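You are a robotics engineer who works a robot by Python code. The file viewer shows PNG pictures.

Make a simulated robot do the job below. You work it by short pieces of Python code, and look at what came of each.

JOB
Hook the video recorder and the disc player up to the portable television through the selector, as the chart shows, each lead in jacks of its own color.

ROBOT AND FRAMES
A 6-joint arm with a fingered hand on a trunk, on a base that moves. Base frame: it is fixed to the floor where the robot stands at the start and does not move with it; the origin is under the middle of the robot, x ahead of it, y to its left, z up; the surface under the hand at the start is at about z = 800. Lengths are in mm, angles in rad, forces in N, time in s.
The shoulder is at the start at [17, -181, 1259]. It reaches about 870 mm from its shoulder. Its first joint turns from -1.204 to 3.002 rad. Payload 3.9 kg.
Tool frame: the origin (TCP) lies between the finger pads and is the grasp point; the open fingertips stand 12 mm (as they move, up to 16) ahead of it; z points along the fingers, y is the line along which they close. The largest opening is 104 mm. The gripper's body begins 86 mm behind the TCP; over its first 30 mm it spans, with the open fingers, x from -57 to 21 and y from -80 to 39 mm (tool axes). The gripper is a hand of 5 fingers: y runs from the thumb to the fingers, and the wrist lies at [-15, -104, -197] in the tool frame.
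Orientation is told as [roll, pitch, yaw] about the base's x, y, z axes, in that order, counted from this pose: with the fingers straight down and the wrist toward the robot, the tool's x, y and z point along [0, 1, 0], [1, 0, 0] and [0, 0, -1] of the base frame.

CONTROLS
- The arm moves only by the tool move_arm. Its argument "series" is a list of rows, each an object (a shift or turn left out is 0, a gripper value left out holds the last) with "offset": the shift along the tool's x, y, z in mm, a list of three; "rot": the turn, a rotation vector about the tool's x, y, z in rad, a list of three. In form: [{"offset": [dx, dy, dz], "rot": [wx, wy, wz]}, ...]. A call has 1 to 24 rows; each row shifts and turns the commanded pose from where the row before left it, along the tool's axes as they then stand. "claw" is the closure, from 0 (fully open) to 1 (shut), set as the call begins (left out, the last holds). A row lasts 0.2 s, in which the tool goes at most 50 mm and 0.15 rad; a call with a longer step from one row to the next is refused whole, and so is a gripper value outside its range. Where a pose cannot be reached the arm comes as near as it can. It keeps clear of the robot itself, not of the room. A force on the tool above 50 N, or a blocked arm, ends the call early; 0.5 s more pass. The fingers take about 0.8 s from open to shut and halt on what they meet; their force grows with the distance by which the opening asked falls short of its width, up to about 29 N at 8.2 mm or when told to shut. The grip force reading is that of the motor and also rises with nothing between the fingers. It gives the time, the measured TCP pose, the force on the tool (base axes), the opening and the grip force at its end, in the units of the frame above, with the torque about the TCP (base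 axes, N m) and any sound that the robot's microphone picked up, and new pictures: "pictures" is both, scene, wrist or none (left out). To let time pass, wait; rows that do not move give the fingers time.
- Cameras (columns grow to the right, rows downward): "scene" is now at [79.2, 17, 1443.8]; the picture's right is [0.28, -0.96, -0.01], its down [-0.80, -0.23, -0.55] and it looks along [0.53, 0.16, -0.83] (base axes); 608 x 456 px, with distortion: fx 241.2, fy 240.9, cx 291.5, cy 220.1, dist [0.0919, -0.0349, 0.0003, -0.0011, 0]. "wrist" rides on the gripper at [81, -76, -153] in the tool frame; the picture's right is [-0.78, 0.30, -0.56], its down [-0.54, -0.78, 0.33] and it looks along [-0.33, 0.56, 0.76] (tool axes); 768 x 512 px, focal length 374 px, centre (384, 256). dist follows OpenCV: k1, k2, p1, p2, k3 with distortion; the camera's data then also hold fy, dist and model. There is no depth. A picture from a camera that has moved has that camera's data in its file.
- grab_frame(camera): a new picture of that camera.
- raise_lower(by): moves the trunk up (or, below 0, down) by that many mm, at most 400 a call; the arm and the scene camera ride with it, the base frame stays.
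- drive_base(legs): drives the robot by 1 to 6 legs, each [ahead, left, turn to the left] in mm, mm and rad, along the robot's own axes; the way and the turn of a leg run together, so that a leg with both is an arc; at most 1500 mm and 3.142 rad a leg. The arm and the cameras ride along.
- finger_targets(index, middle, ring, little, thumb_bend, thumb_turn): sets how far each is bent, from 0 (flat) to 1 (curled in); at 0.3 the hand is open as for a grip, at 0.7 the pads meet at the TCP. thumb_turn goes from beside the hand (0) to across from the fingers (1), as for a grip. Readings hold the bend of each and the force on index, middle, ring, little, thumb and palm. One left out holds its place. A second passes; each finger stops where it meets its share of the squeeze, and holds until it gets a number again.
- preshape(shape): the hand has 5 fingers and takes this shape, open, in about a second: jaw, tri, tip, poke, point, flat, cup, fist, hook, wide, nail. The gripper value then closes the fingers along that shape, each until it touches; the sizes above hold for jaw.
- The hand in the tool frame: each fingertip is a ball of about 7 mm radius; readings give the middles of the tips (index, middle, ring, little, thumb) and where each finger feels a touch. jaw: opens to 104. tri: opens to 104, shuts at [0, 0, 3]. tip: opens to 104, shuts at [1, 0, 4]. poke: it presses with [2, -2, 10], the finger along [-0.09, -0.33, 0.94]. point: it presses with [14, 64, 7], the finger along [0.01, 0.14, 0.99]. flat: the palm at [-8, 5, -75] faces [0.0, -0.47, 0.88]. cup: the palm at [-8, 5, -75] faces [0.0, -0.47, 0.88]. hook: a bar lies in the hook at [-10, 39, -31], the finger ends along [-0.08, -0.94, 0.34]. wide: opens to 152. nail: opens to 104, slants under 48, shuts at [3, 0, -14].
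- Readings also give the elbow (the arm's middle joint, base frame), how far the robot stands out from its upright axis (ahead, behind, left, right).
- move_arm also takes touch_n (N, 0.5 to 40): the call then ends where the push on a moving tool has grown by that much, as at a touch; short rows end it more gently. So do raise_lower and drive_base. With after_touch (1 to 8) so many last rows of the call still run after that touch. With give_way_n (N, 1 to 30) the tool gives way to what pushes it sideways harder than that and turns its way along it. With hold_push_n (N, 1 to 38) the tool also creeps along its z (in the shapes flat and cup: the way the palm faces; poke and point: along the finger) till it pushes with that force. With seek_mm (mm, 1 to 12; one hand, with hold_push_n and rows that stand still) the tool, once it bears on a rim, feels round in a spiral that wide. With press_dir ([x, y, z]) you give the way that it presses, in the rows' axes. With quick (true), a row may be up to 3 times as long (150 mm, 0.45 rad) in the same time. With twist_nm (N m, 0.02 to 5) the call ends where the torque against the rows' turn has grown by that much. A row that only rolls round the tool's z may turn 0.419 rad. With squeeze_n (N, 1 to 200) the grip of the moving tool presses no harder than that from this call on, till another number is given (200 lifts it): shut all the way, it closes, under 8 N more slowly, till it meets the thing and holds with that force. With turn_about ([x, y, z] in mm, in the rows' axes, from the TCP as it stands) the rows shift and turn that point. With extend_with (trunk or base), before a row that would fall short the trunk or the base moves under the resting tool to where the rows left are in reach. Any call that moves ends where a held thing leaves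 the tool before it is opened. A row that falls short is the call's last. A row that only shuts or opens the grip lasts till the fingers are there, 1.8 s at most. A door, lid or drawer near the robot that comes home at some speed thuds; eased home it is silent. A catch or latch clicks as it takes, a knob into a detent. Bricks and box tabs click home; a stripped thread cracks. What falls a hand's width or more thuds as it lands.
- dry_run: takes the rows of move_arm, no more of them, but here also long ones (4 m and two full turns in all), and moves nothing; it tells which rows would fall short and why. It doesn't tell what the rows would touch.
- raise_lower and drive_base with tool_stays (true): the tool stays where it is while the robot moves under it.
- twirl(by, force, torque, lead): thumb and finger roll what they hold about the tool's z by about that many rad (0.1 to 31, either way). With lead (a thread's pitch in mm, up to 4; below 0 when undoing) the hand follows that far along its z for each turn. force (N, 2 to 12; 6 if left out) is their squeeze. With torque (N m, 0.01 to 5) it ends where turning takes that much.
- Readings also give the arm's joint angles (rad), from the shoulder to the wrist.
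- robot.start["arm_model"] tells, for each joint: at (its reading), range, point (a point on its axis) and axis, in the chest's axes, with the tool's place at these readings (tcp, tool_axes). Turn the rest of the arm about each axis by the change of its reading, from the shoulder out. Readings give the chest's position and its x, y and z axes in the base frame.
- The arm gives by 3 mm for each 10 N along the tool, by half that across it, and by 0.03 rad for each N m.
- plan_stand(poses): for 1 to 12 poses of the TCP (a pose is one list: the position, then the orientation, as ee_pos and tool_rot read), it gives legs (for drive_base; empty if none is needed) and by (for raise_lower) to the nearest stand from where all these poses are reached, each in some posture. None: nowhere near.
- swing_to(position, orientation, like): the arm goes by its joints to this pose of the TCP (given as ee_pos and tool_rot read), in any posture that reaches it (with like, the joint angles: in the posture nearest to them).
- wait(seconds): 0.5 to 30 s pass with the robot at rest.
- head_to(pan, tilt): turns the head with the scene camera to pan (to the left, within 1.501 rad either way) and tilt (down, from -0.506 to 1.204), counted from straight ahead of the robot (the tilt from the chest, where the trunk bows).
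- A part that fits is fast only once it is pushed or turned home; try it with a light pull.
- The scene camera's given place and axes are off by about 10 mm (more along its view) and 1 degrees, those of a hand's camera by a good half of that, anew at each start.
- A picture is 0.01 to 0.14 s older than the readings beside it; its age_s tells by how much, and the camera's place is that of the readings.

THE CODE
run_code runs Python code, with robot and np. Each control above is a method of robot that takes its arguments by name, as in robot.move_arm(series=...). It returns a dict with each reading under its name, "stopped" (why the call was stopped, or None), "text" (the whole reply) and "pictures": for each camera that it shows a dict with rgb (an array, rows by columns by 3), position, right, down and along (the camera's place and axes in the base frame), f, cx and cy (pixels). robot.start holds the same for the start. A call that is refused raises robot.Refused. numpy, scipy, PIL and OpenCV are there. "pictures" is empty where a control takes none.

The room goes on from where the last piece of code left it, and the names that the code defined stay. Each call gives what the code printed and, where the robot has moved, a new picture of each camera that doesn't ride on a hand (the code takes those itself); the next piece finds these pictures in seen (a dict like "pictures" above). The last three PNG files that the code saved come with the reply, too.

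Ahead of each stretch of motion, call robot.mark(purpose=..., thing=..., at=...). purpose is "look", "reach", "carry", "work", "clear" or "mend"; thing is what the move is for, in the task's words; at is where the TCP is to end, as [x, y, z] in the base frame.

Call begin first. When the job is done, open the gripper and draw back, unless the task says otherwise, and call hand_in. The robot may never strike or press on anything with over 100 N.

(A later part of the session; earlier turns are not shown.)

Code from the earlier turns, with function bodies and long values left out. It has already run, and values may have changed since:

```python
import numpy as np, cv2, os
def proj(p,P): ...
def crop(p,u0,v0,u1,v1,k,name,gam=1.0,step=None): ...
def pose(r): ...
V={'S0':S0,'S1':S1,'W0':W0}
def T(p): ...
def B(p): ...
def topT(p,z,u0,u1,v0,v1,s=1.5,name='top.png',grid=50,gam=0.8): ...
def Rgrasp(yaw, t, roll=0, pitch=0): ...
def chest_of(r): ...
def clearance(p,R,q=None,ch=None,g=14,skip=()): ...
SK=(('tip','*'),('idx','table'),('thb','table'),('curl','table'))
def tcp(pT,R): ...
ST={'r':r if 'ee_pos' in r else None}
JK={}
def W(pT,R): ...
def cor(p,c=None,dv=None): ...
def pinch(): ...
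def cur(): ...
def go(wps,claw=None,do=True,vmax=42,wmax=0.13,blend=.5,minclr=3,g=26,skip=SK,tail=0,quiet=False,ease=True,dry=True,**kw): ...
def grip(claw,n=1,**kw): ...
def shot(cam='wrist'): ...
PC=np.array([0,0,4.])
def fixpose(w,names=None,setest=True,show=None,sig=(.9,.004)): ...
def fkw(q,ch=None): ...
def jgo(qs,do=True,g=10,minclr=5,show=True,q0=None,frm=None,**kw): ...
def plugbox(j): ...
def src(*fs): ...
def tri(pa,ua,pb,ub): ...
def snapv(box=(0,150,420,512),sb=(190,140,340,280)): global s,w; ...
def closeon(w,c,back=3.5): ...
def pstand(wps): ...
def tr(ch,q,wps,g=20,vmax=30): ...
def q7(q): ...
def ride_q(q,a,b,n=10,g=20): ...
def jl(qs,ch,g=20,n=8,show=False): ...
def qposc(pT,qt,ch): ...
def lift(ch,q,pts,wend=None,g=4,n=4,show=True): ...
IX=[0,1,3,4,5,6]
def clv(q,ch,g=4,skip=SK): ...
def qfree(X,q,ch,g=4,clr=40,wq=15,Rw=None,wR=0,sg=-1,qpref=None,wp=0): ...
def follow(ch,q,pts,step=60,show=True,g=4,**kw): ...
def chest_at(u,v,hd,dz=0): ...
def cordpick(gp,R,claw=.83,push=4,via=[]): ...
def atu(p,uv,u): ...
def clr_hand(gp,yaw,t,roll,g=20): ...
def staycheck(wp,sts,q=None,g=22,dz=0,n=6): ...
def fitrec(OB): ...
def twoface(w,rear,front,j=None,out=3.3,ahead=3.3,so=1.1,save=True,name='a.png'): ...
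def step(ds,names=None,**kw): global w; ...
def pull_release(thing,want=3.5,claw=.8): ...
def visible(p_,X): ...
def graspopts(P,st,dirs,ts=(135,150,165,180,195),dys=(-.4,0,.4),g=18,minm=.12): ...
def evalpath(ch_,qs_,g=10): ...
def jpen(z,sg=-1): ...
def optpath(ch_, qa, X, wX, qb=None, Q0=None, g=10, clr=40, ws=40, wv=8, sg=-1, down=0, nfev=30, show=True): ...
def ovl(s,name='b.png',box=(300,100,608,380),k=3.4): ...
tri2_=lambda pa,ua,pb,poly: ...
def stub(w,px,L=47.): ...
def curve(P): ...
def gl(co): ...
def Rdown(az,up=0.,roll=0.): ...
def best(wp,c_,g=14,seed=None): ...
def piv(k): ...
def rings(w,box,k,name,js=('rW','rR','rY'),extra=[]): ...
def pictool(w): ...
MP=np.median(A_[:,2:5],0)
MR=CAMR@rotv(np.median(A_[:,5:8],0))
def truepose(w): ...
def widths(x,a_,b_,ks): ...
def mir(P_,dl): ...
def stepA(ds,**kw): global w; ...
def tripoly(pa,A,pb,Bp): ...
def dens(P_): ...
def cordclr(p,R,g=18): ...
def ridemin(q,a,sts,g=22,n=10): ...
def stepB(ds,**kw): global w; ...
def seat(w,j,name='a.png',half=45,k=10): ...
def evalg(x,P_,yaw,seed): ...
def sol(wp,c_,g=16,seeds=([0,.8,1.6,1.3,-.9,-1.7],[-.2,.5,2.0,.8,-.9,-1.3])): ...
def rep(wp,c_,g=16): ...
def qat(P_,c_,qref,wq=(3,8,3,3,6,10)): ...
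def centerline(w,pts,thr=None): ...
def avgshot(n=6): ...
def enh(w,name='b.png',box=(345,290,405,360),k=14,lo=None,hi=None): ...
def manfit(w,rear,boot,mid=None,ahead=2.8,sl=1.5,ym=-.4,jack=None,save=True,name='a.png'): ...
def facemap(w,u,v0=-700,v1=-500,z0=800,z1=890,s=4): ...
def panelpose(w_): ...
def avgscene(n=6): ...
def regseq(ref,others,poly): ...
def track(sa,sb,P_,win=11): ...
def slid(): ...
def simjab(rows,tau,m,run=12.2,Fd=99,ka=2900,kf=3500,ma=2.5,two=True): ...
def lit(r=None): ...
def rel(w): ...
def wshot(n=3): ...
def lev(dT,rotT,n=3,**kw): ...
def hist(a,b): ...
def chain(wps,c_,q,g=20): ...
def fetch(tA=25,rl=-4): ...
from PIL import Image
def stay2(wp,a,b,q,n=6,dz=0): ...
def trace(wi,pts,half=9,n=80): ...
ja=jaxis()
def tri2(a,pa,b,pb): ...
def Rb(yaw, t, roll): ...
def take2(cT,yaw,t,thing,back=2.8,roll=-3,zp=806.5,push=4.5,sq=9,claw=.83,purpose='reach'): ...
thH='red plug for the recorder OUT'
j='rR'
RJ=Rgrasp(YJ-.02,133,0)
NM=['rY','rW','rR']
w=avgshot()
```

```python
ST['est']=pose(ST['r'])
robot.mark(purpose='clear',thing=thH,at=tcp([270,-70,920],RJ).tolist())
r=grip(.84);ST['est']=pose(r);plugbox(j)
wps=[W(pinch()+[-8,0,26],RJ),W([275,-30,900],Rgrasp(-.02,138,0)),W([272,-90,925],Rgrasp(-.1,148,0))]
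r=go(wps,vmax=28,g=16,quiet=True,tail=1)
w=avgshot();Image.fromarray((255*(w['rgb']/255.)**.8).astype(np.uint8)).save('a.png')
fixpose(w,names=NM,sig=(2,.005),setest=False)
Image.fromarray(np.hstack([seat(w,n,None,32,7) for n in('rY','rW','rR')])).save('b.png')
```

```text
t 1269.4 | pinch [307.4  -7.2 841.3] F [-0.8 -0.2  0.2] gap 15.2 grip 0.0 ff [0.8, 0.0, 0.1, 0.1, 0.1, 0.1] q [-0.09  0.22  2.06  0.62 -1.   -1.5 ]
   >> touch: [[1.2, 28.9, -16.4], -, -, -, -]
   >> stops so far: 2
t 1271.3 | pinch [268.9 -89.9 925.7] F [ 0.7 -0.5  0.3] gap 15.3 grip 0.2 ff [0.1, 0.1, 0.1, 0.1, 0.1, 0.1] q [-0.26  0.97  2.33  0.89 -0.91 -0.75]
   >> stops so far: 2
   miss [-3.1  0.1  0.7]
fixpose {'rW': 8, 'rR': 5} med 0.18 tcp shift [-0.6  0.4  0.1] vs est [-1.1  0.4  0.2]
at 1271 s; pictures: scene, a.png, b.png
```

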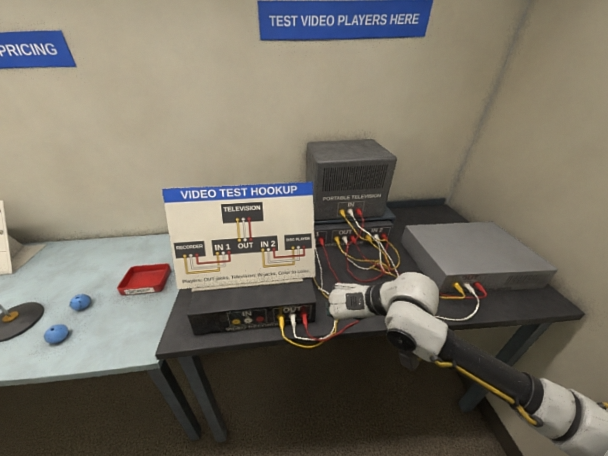

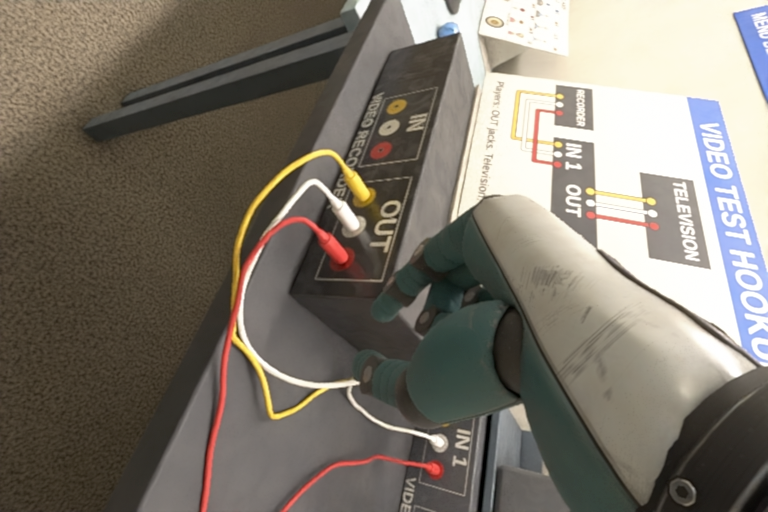

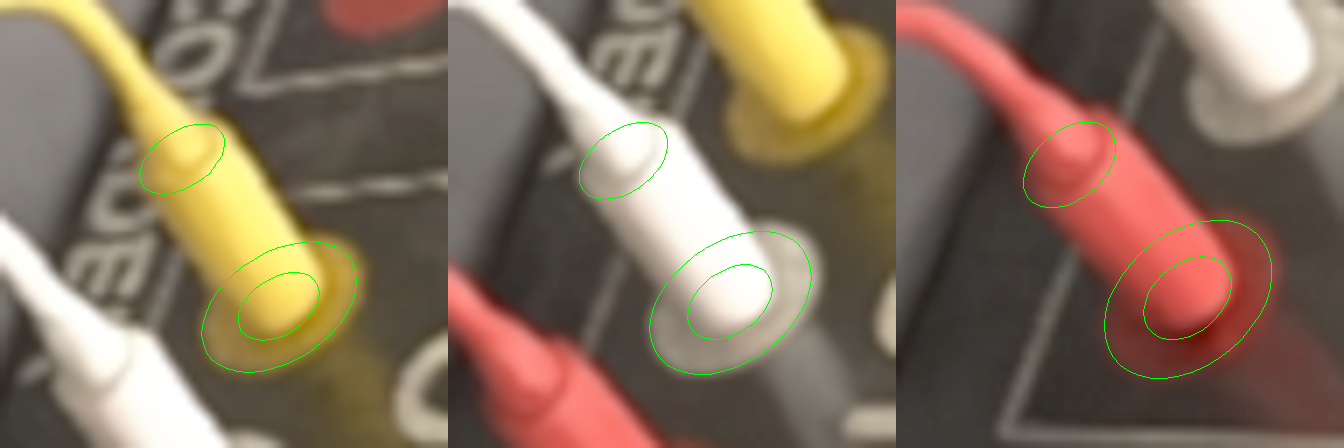

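```python
ch=chest_of(ST['r']);qn=np.array(ST['r']['joint angles'])
names=[n for n in JK if n[0] in 'iot']
poly=np.array([(340,345),(370,285),(470,190),(535,190),(768,360),(768,512),(565,512),(515,415),(420,440),(345,390)],np.float32)
def camof(p,R):
    M=R@MR;return dict(position=p+R@MP,right=M[:,0],down=M[:,1],along=M[:,2],f=374,cx=384,cy=256)
c_t=camof(*truepose(w));print(np.abs(np.array(c_t['along'])-cor(w)['along']).max())
rng=np.random.default_rng(0);best=[]
for k in range(6000):
    q_=q7([rng.uniform(0,1.1),rng.uniform(.4,1.2),rng.uniform(1.0,2.3),rng.uniform(.3,1.8),rng.uniform(-1.8,-.6),rng.uniform(-1.3,.5)])
    p_,R_=fkw(q_,ch);P_=T(p_+R_@PC)
    if not(250<P_[0]<520 and -480<P_[1]<-150 and 950<P_[2]<1200): continue
    cm=camof(p_,R_);A_=B(np.array([JK[n] for n in names]));uv=proj(cm,A_);uv2=proj(cm,A_-B(28*ja))
    mg=min(min(-cv2.pointPolygonTest(poly,tuple(map(float,x)),True),x[0],x[1],768-x[0],512-x[1]) for x in np.vstack([uv,uv2]))
    if mg>8: best.append((np.linalg.norm(uv-uv2,axis=1).min(),mg,np.abs(q_-qn).max(),q_,P_))
best.sort(key=lambda b:-b[0]+2*b[2])
for b in best[:8]:
    p_,R_=fkw(b[3],ch);print(round(b[0],1),round(b[1]),b[3][IX].round(2),b[4].round(),clearance(p_,R_,b[3],ch,20,SK)[0],cordclr(p_,R_))
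```

```text
0.005144313596034955
19.2 19 [ 0.47  0.92  1.44  1.3  -1.38  0.32] [ 401. -214.  978.] (155.0, 'idx', 'chart') (146, 'curl', 'red1')
19.1 15 [ 0.82  1.12  1.01  1.21 -1.    0.22] [ 502. -438. 1156.] (190.0, 'idx', 'tv') (267, 'tip', 'tvY')
18.2 16 [ 0.79  1.13  1.11  1.28 -0.99 -0.02] [ 503. -407. 1166.] (181.0, 'curl', 'tv') (268, 'tip', 'tvY')
18.0 39 [ 0.66  1.01  1.55  0.85 -1.02  0.34] [ 509. -294. 1190.] (180.0, 'idx', 'tv') (262, 'tip', 'tvW')
17.8 22 [ 0.56  0.99  1.1   1.63 -1.46 -0.02] [ 387. -259.  983.] (168.0, 'palm', 'disc') (139, 'palm', 'tvY')
17.5 21 [ 0.51  1.07  1.24  1.56 -1.52 -0.07] [ 364. -283.  995.] (177.0, 'curl', 'disc') (169, 'palm', 'tvY')
17.4 24 [ 0.53  1.19  1.64  1.77 -1.73  0.3 ] [ 294. -206. 1103.] (201.0, 'curl', 'chart') (291, 'palm', 'tvW')
17.7 53 [ 0.71  1.13  1.1   1.27 -1.49  0.35] [ 409. -386. 1072.] (192.0, 'curl', 'disc') (206, 'tip', 'tvY')
at 1271 s; pictures: none, as the robot has not moved
```

```python
qF=best[6][3]
robot.mark(purpose='clear',thing='leads',at=fkw(qF,ch)[0].tolist())
r=jgo([qF],g=16,show=False,vmax=36)
w=avgshot();Image.fromarray((255*(w['rgb']/255.)**.8).astype(np.uint8)).resize((1536,1024),Image.LANCZOS).save('a.png')
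fixpose(w,names=names,sig=(2,.005),setest=False)
ims=[seat(w,n,None,20,8) for n in ['i1Y','i1W','i1R','oY','oW','oR','i2Y','i2W','i2R','tvY','tvW','tvR']]
ims=[cv2.resize(i,(320,320)) for i in ims]
Image.fromarray(np.vstack([np.hstack(ims[3*k:3*k+3]) for k in range(4)])).save('b.png')
```

```text
rows 13 [(71.0, 'idx', 'rec', 1), (102.0, 'idx', 'p_rR', 0), (115.0, 'curl', 'chart', 3), (124.0, 'idx', 'p_rW', 0)]
t 1274.5 | pinch [ 292.  -208.  1103.6] F [ 0.8 -0.3  0. ] gap 15.3 grip 0.1 ff [0.1, 0.0, 0.0, 0.0, 0.0, 0.0] q [ 0.5   1.23  1.67  1.8  -1.7   0.31]
   >> stops so far: 2
fixpose {'i1Y': 17, 'i1W': 23, 'i1R': 19, 'oY': 18, 'oW': 14, 'oR': 6, 'i2Y': 18, 'i2W': 23, 'i2R': 17, 'tvY': 18, 'tvW': 23, 'tvR': 15} med 0.5 tcp shift [ 2.6 -0.2 -2. ] vs est [ 2.2 -0.6 -1.9]
at 1275 s; pictures: scene, a.png, b.png
```

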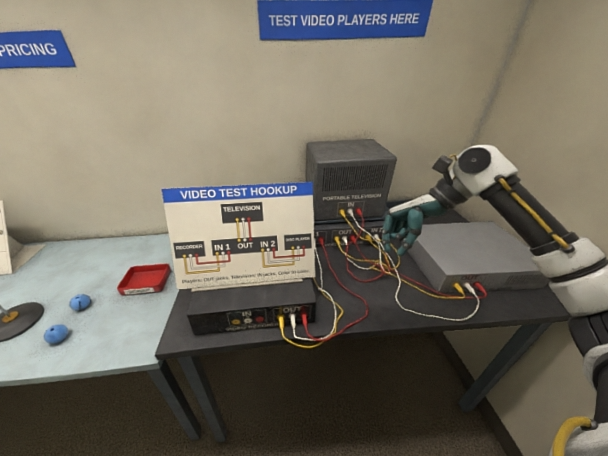

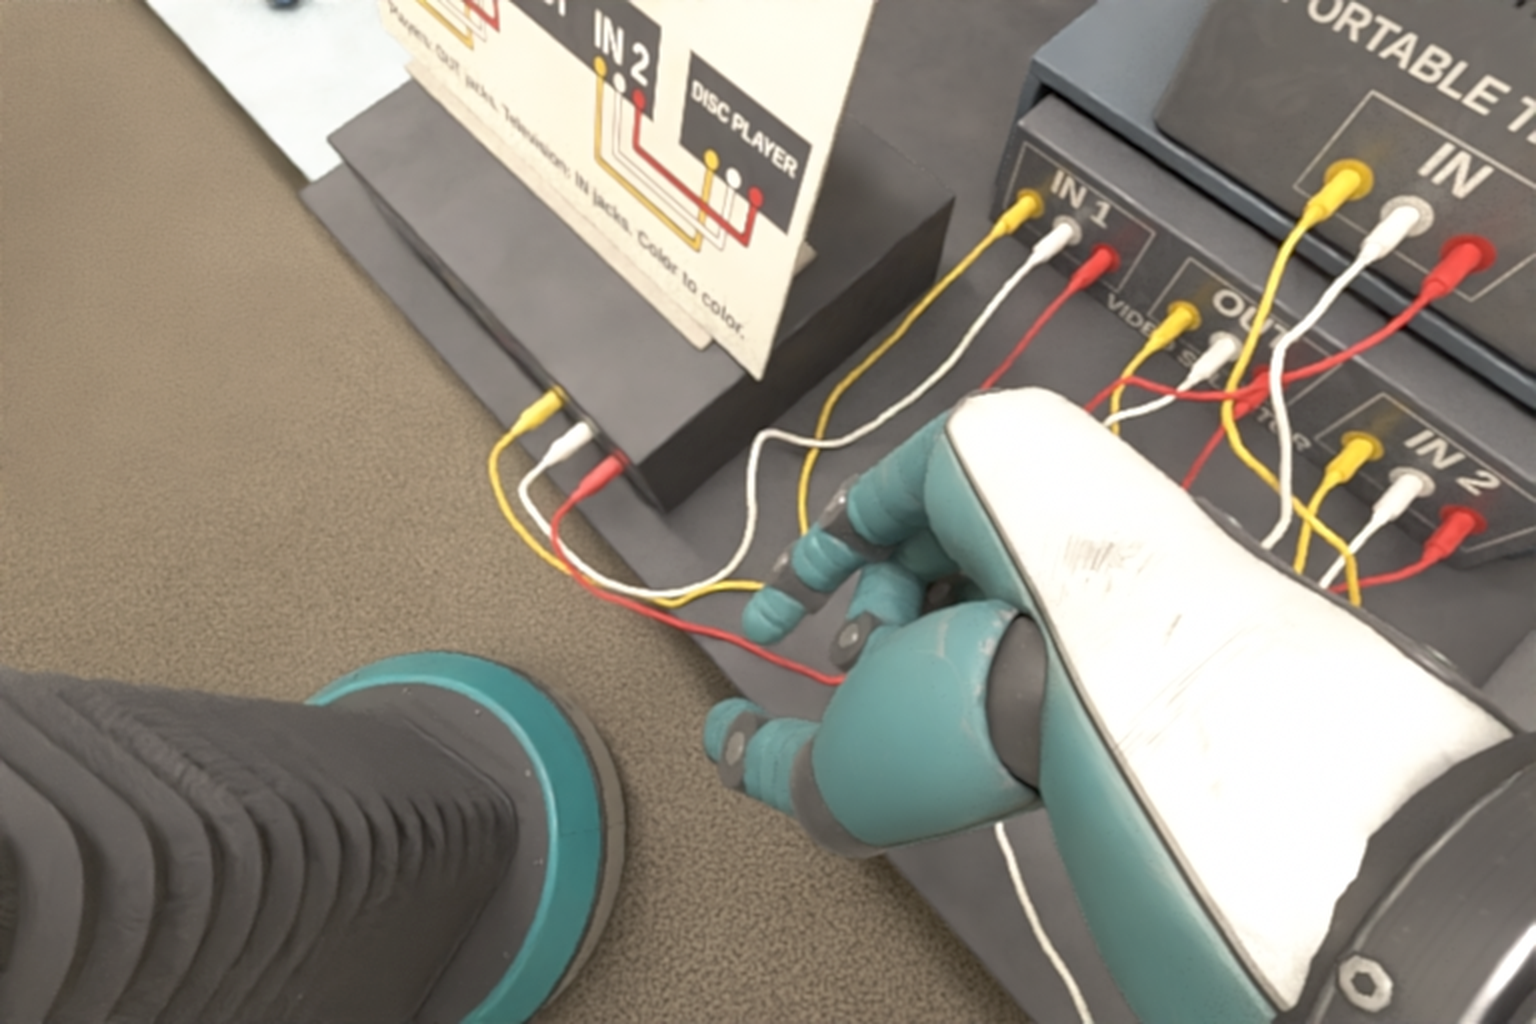

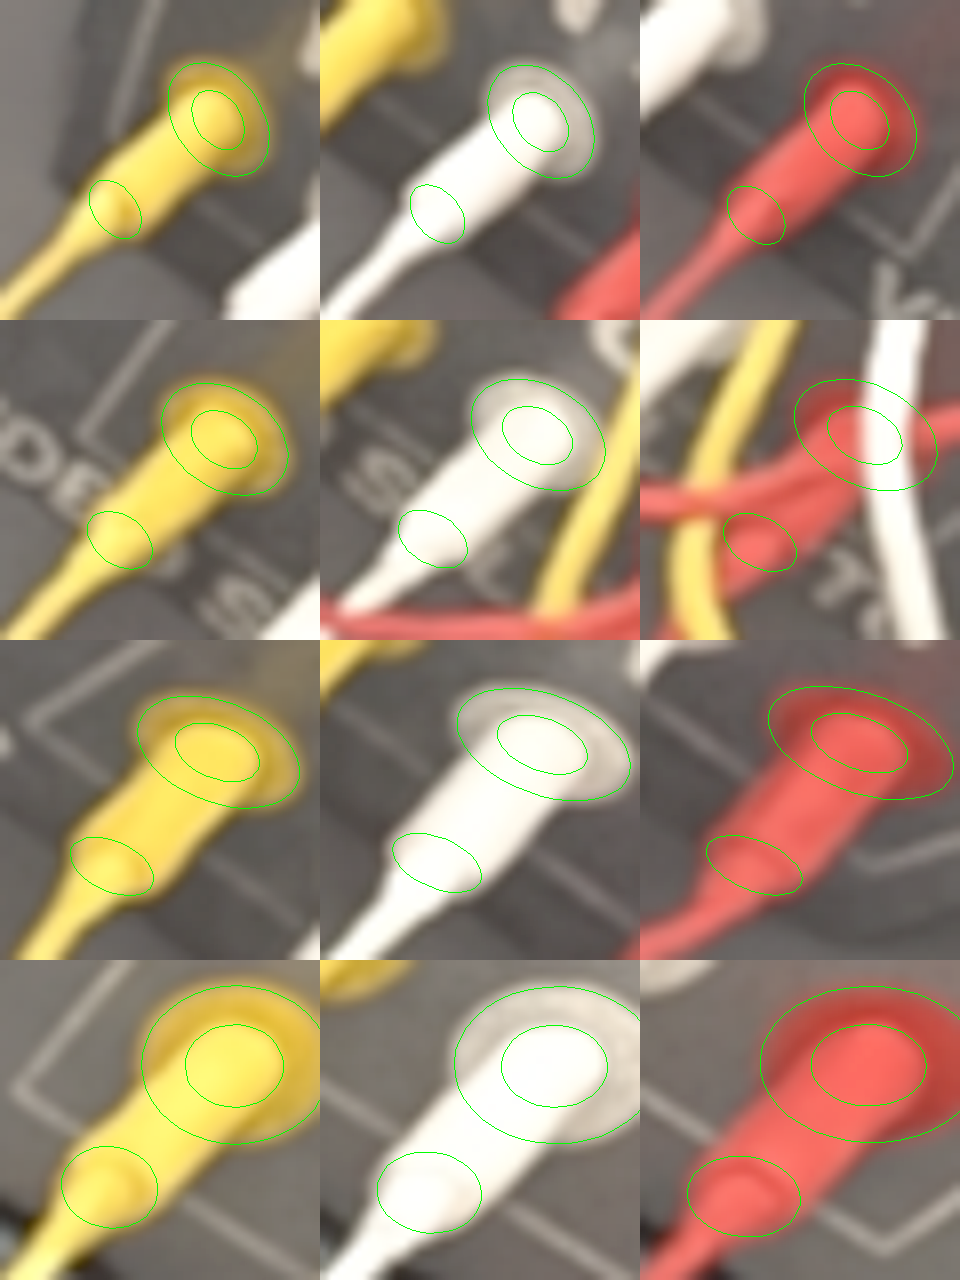

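```python
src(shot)
found=[]
def scan(n,o,dep=0):
    if isinstance(o,dict):
        if 'rgb' in o and 'position' in o: found.append((n,o));return
        if dep<3:
            for k,v in list(o.items()):
                if isinstance(v,(dict,list,tuple)): scan(f'{n}[{k!r}]',v,dep+1)
    elif isinstance(o,(list,tuple)) and dep<3 and len(o)<2000:
        for i,v in enumerate(o):
            if isinstance(v,(dict,list,tuple)): scan(f'{n}[{i}]',v,dep+1)
for n,o in list(globals().items()):
    if not n.startswith('__') and n not in('found',): scan(n,o)
print(len(found));seen_=set();out=[]
for n,o in found:
    if id(o['rgb']) in seen_: continue
    seen_.add(id(o['rgb']))
    if o['rgb'].shape[1]!=768: continue
    K_=B([515,-335,808]);d=K_-np.array(o['position'])
    if d@np.array(o['along'])<0: continue
    uv=proj(o,K_)[0]
    if 30<uv[0]<740 and 30<uv[1]<490 and cv2.pointPolygonTest(poly,tuple(map(float,uv)),True)<-25: out.append((o.get('r',{}).get('t',-1),n,round(np.linalg.norm(d)),uv.round().tolist()))
for x in sorted(out)[-70:]: print(x)
```

```text
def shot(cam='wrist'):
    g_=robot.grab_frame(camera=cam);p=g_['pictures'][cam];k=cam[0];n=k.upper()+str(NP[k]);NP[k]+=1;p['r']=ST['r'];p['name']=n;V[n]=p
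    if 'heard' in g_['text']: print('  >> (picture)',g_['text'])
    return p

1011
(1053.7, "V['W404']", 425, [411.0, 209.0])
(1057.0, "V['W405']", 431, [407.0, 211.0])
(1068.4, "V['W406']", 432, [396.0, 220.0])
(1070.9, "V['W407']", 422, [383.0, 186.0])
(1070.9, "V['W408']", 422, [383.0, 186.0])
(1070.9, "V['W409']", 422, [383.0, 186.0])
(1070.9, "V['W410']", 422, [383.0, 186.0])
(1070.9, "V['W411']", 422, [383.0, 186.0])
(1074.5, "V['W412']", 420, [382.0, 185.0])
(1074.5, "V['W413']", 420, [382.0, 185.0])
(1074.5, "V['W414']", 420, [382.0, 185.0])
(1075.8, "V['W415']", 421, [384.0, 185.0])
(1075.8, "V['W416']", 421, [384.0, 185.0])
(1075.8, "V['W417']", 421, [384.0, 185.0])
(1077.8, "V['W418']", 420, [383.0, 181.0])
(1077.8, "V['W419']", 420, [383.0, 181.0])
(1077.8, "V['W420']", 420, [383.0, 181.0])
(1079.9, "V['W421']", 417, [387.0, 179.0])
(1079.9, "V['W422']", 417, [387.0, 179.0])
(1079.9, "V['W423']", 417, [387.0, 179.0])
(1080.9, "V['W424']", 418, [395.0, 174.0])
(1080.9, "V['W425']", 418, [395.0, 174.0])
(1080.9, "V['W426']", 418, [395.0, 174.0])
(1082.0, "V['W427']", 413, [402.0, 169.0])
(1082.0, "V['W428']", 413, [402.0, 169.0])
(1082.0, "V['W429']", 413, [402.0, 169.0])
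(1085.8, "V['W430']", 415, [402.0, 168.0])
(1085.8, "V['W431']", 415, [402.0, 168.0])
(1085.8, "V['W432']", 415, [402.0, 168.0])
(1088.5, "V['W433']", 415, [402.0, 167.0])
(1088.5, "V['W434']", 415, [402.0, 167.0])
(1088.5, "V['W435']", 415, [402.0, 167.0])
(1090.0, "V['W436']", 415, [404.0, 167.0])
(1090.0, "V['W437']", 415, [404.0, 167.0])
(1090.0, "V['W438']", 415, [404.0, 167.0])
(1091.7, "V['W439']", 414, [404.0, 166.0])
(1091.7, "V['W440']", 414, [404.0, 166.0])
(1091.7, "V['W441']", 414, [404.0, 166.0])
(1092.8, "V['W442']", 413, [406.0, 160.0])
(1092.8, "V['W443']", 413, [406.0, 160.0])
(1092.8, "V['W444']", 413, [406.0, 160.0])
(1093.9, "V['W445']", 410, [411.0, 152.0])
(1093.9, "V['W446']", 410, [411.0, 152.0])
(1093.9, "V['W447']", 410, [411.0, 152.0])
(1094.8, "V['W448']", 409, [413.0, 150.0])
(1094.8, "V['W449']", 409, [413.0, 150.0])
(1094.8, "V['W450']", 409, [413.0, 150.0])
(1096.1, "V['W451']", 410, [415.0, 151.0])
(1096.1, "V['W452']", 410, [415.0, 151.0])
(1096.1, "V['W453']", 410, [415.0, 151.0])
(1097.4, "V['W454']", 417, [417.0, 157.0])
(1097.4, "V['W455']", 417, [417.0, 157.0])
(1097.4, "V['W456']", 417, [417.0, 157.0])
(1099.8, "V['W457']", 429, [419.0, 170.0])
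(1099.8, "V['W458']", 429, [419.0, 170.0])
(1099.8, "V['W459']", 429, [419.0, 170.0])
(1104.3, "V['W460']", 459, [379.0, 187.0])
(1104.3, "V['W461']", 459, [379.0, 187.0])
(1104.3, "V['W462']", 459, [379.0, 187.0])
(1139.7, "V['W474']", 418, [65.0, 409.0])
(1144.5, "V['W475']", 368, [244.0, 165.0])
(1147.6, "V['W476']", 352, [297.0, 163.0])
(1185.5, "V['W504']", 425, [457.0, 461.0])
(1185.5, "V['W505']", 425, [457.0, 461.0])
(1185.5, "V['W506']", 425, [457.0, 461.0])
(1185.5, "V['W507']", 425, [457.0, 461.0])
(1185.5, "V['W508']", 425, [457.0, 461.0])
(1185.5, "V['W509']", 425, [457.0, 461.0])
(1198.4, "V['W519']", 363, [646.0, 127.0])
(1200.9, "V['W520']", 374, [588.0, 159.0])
at 1275 s; pictures: none, as the robot has not moved
```

```python
crop(V['W476'],195,20,415,240,5,'a.png',.8);crop(V['W520'],500,30,740,260,4.6,'b.png',.8);crop(V['W519'],560,0,768,220,5,'c.png',.8)
pv=-9
for x in sorted(out):
    if x[0]<1000 and x[0]-pv>6: print(x[0],x[1][3:-2],x[2],end=' | ');pv=x[0]
```

```text
-1  574 | 41.5 W17 181 | 48.1 W19 123 | 86.6 W36 174 | 102.8 W41 73 | 123.3 W52 140 | 135.7 W55 105 | 160.6 W65 157 | 167.4 W66 133 | 180.5 W71 120 | 187.9 W72 179 | 199.9 W75 105 | 210.7 W79 214 | 292.2 W105 339 | 316.2 W115 148 | 349.3 W126 206 | 371.4 W133 316 | 383.6 W137 304 | 390.7 W139 204 | 397.6 W142 297 | 421.5 W148 240 | 434.8 W153 311 | 449.1 W157 301 | 459.3 W161 390 | 467.5 W162 382 | 476.2 W164 409 | 534.8 W177 262 | 542.5 W181 261 | 595.8 W197 373 | 675.9 W224 266 | 811.2 W269 301 | 821.0 W271 486 | 830.7 W274 297 | 840.1 W277 415 | 870.5 W291 303 | 991.8 W323 508 | 999.0 W328 326 |
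at 1275 s; pictures: a.png, b.png, c.png
```

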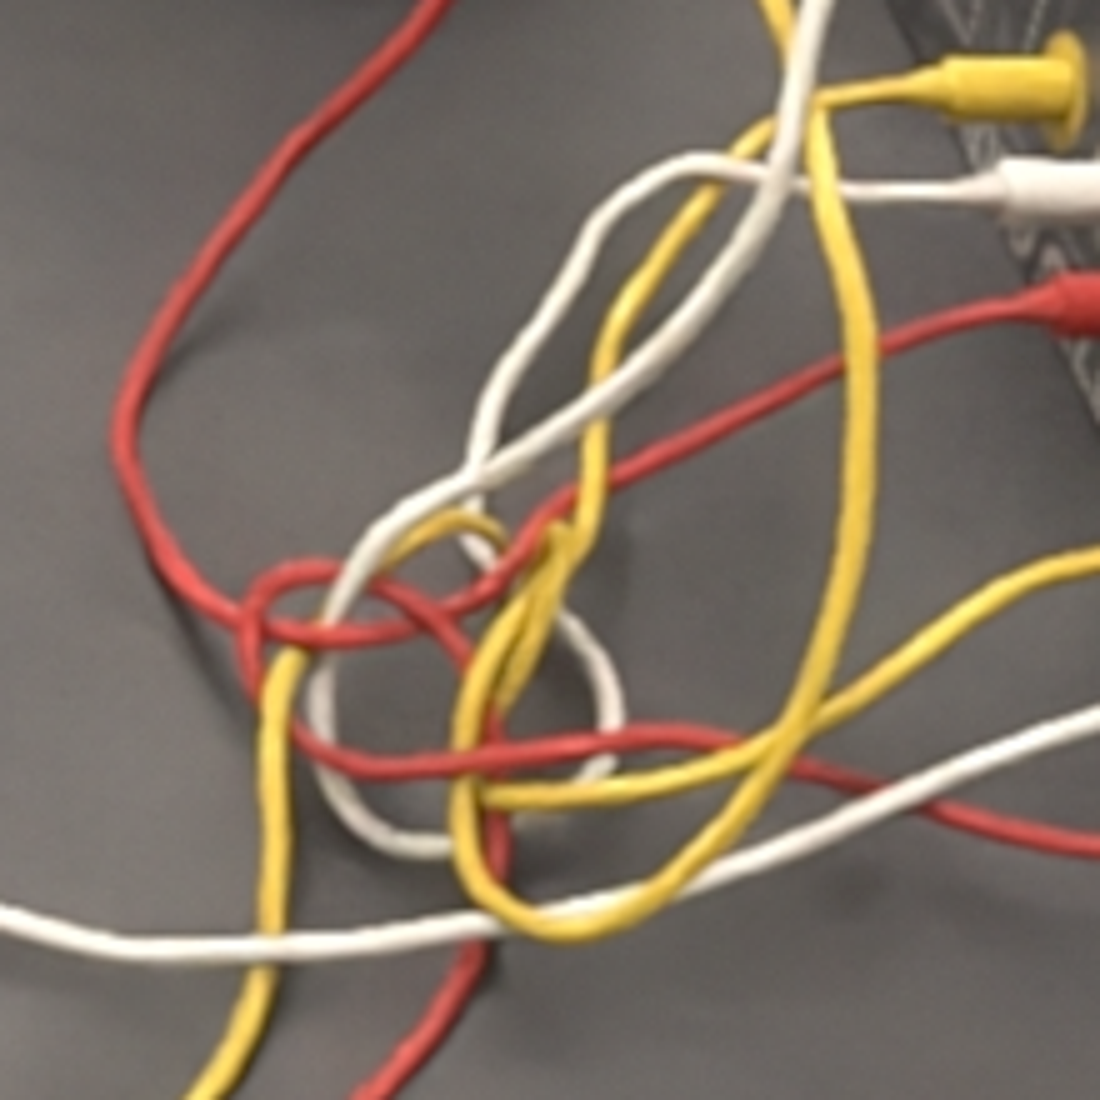

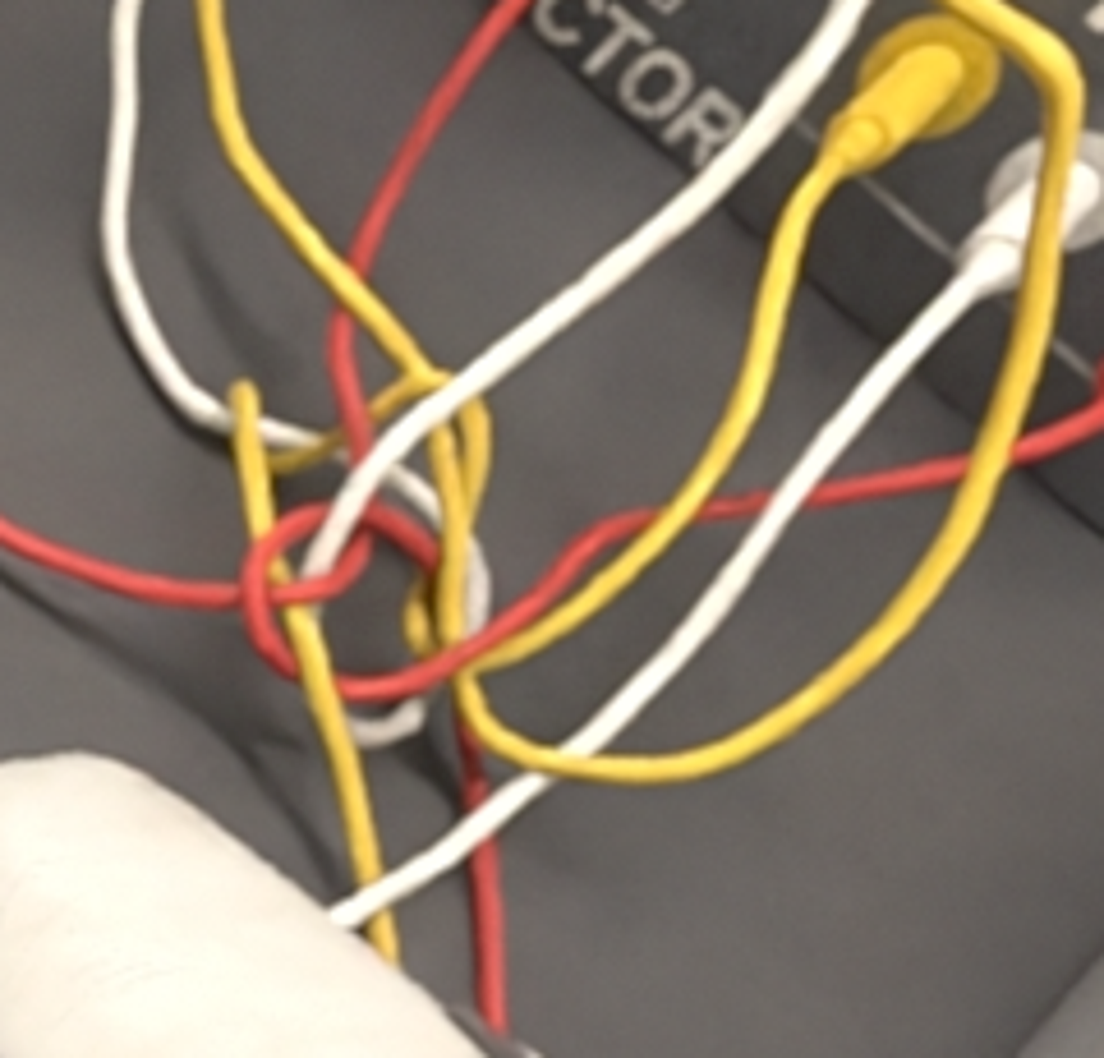

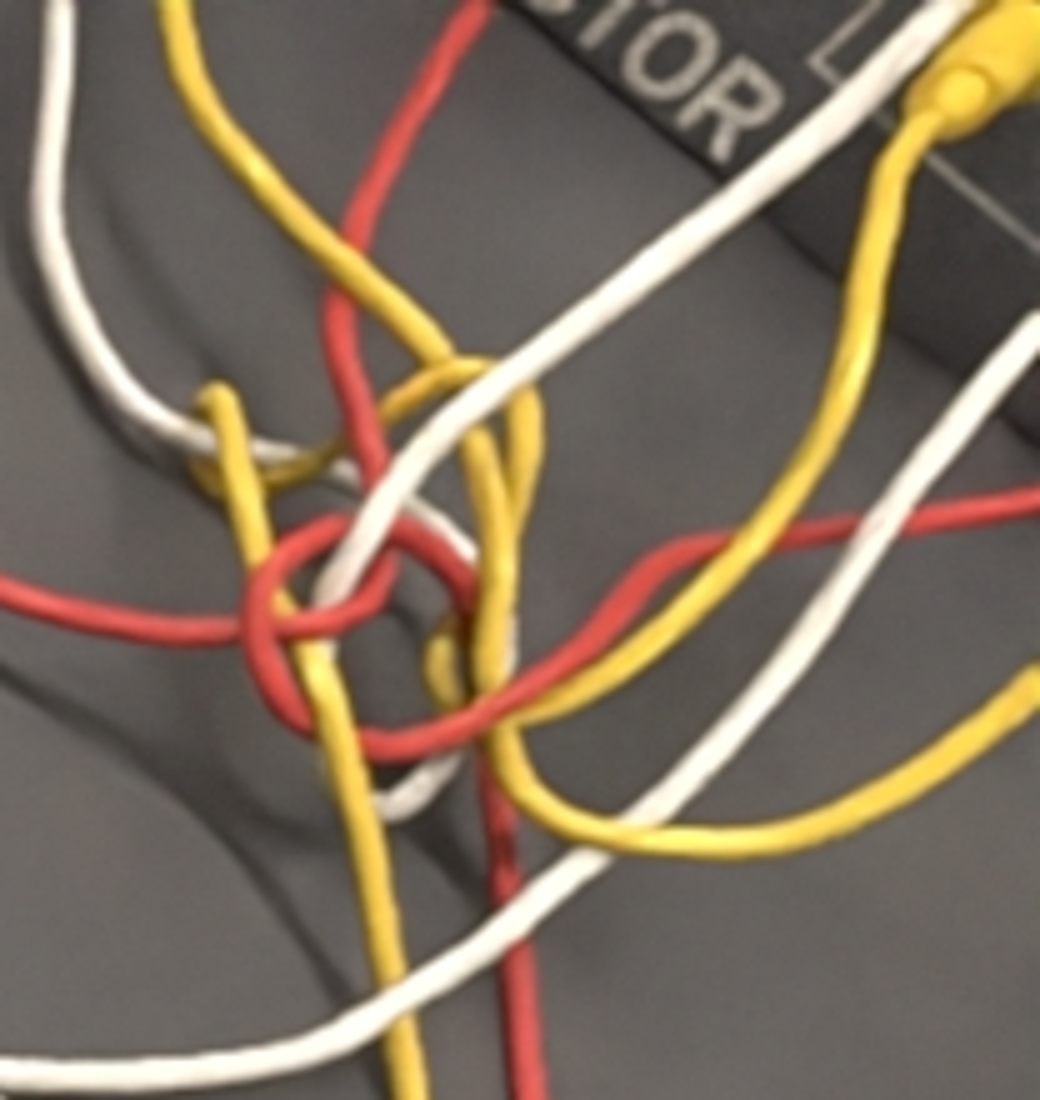

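```python
robot.mark(purpose='clear',thing='leads',at=cur()[0].tolist())
r=grip(0.0)
s=avgscene();crop(s,150,120,570,380,3.4,'a.png',.8)
sc=cor(s);im=crop(s,440,265,500,315,14,None,.7);th_=np.linspace(0,2*np.pi,30)[:,None]
for n in('dY','dW','dR'):
    for s_,rr in((0,11.3),(27.7,5.9)):
        uv=proj(sc,B(JK[n]-s_*ja+rr*(np.cos(th_)*[0,1,0]+np.sin(th_)*[0,0,1])));cv2.polylines(im,[((uv-[440,265]+.5)*14).astype(np.int32)],True,(0,255,0),1)
Image.fromarray(im).save('b.png')
s0=robot.start['pictures']['scene']
a=topT(s0,891,300,720,-880,340,s=1.1,name=None,grid=100);b=topT(s,891,300,720,-880,340,s=1.1,name=None,grid=100);Image.fromarray(np.vstack([a,b])).save('c.png')
```

```text
t 1276.1 | pinch [ 292.3 -207.9 1103.2] F [-0.6  0.6  0. ] gap 98.6 grip 0.0 ff [0.0, 0.1, 0.1, 0.0, 0.0, 0.0] q [ 0.5   1.23  1.67  1.8  -1.7   0.31]
   >> stops so far: 2
at 1276 s; pictures: scene, a.png, b.png, c.png
```

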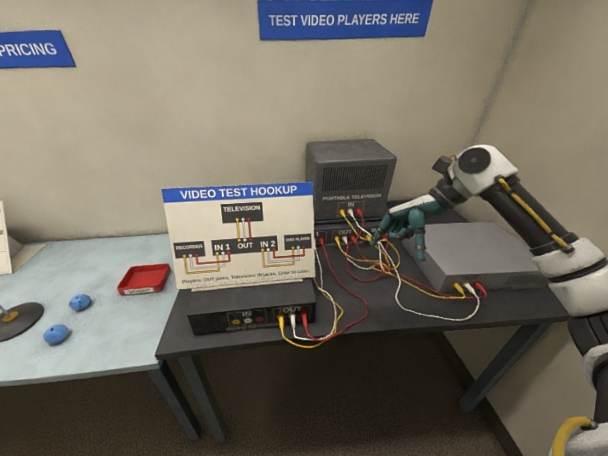

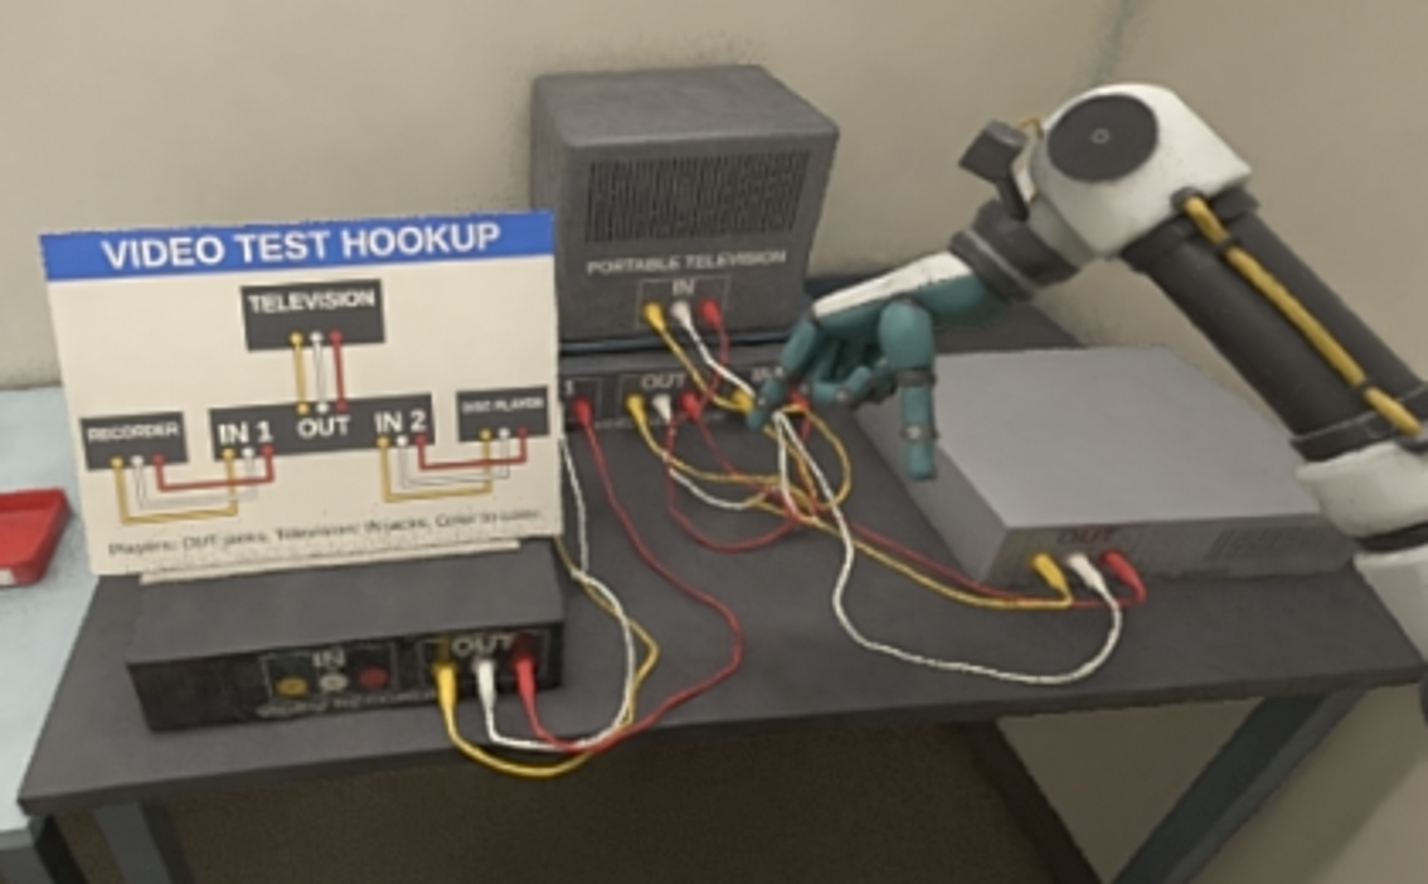

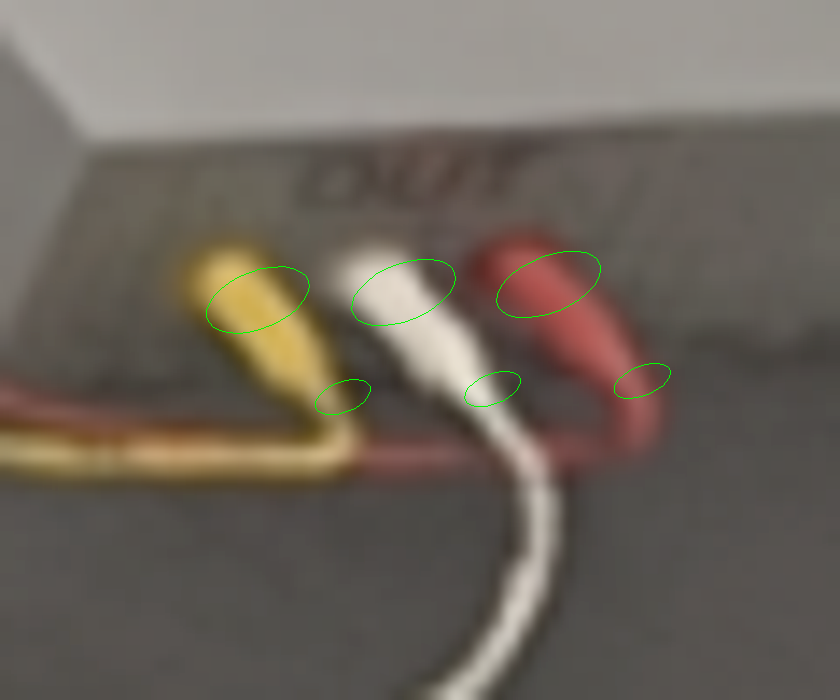

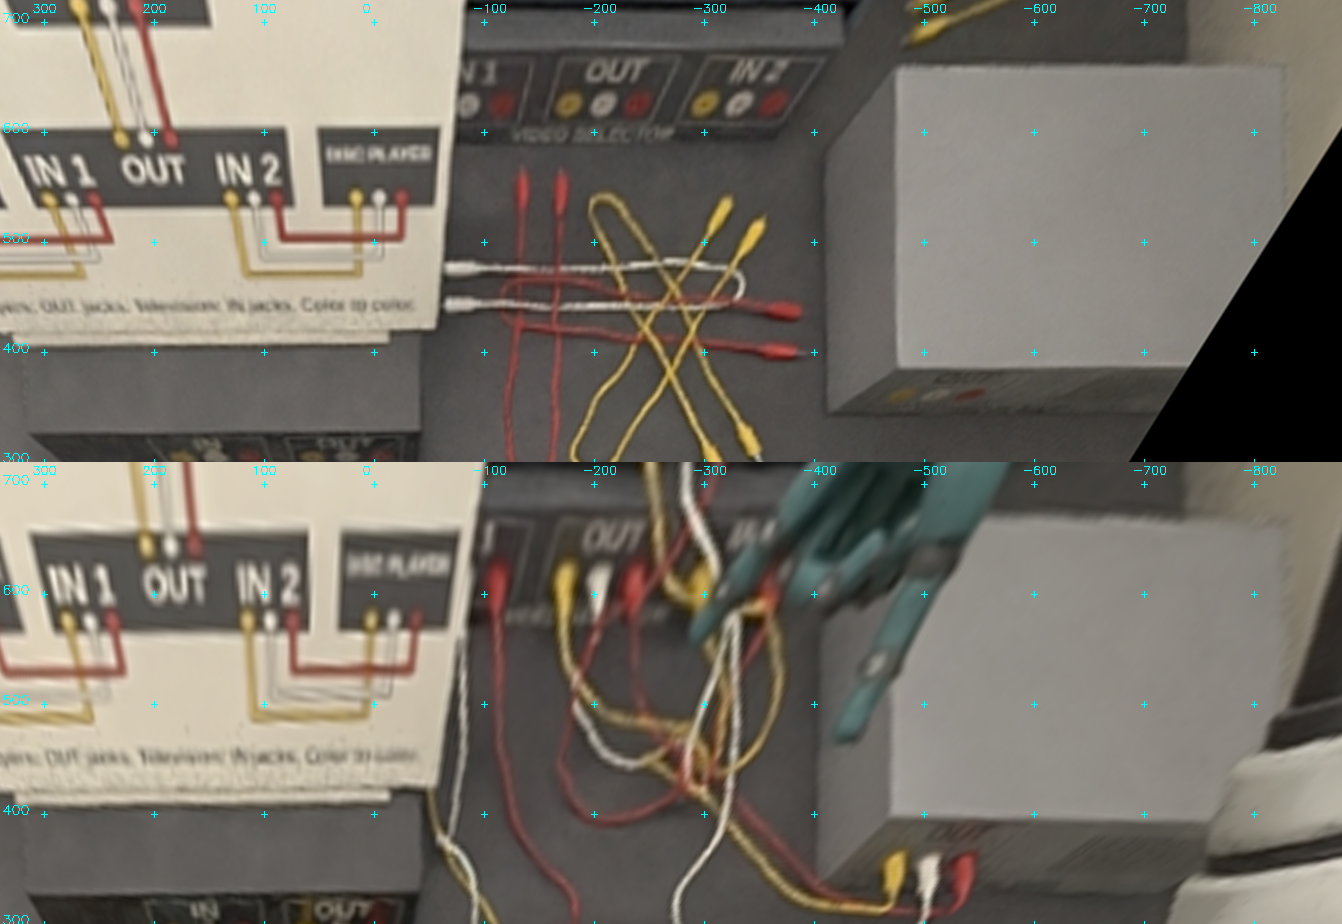

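Request:
hand_in()

```text
Handed in.
```

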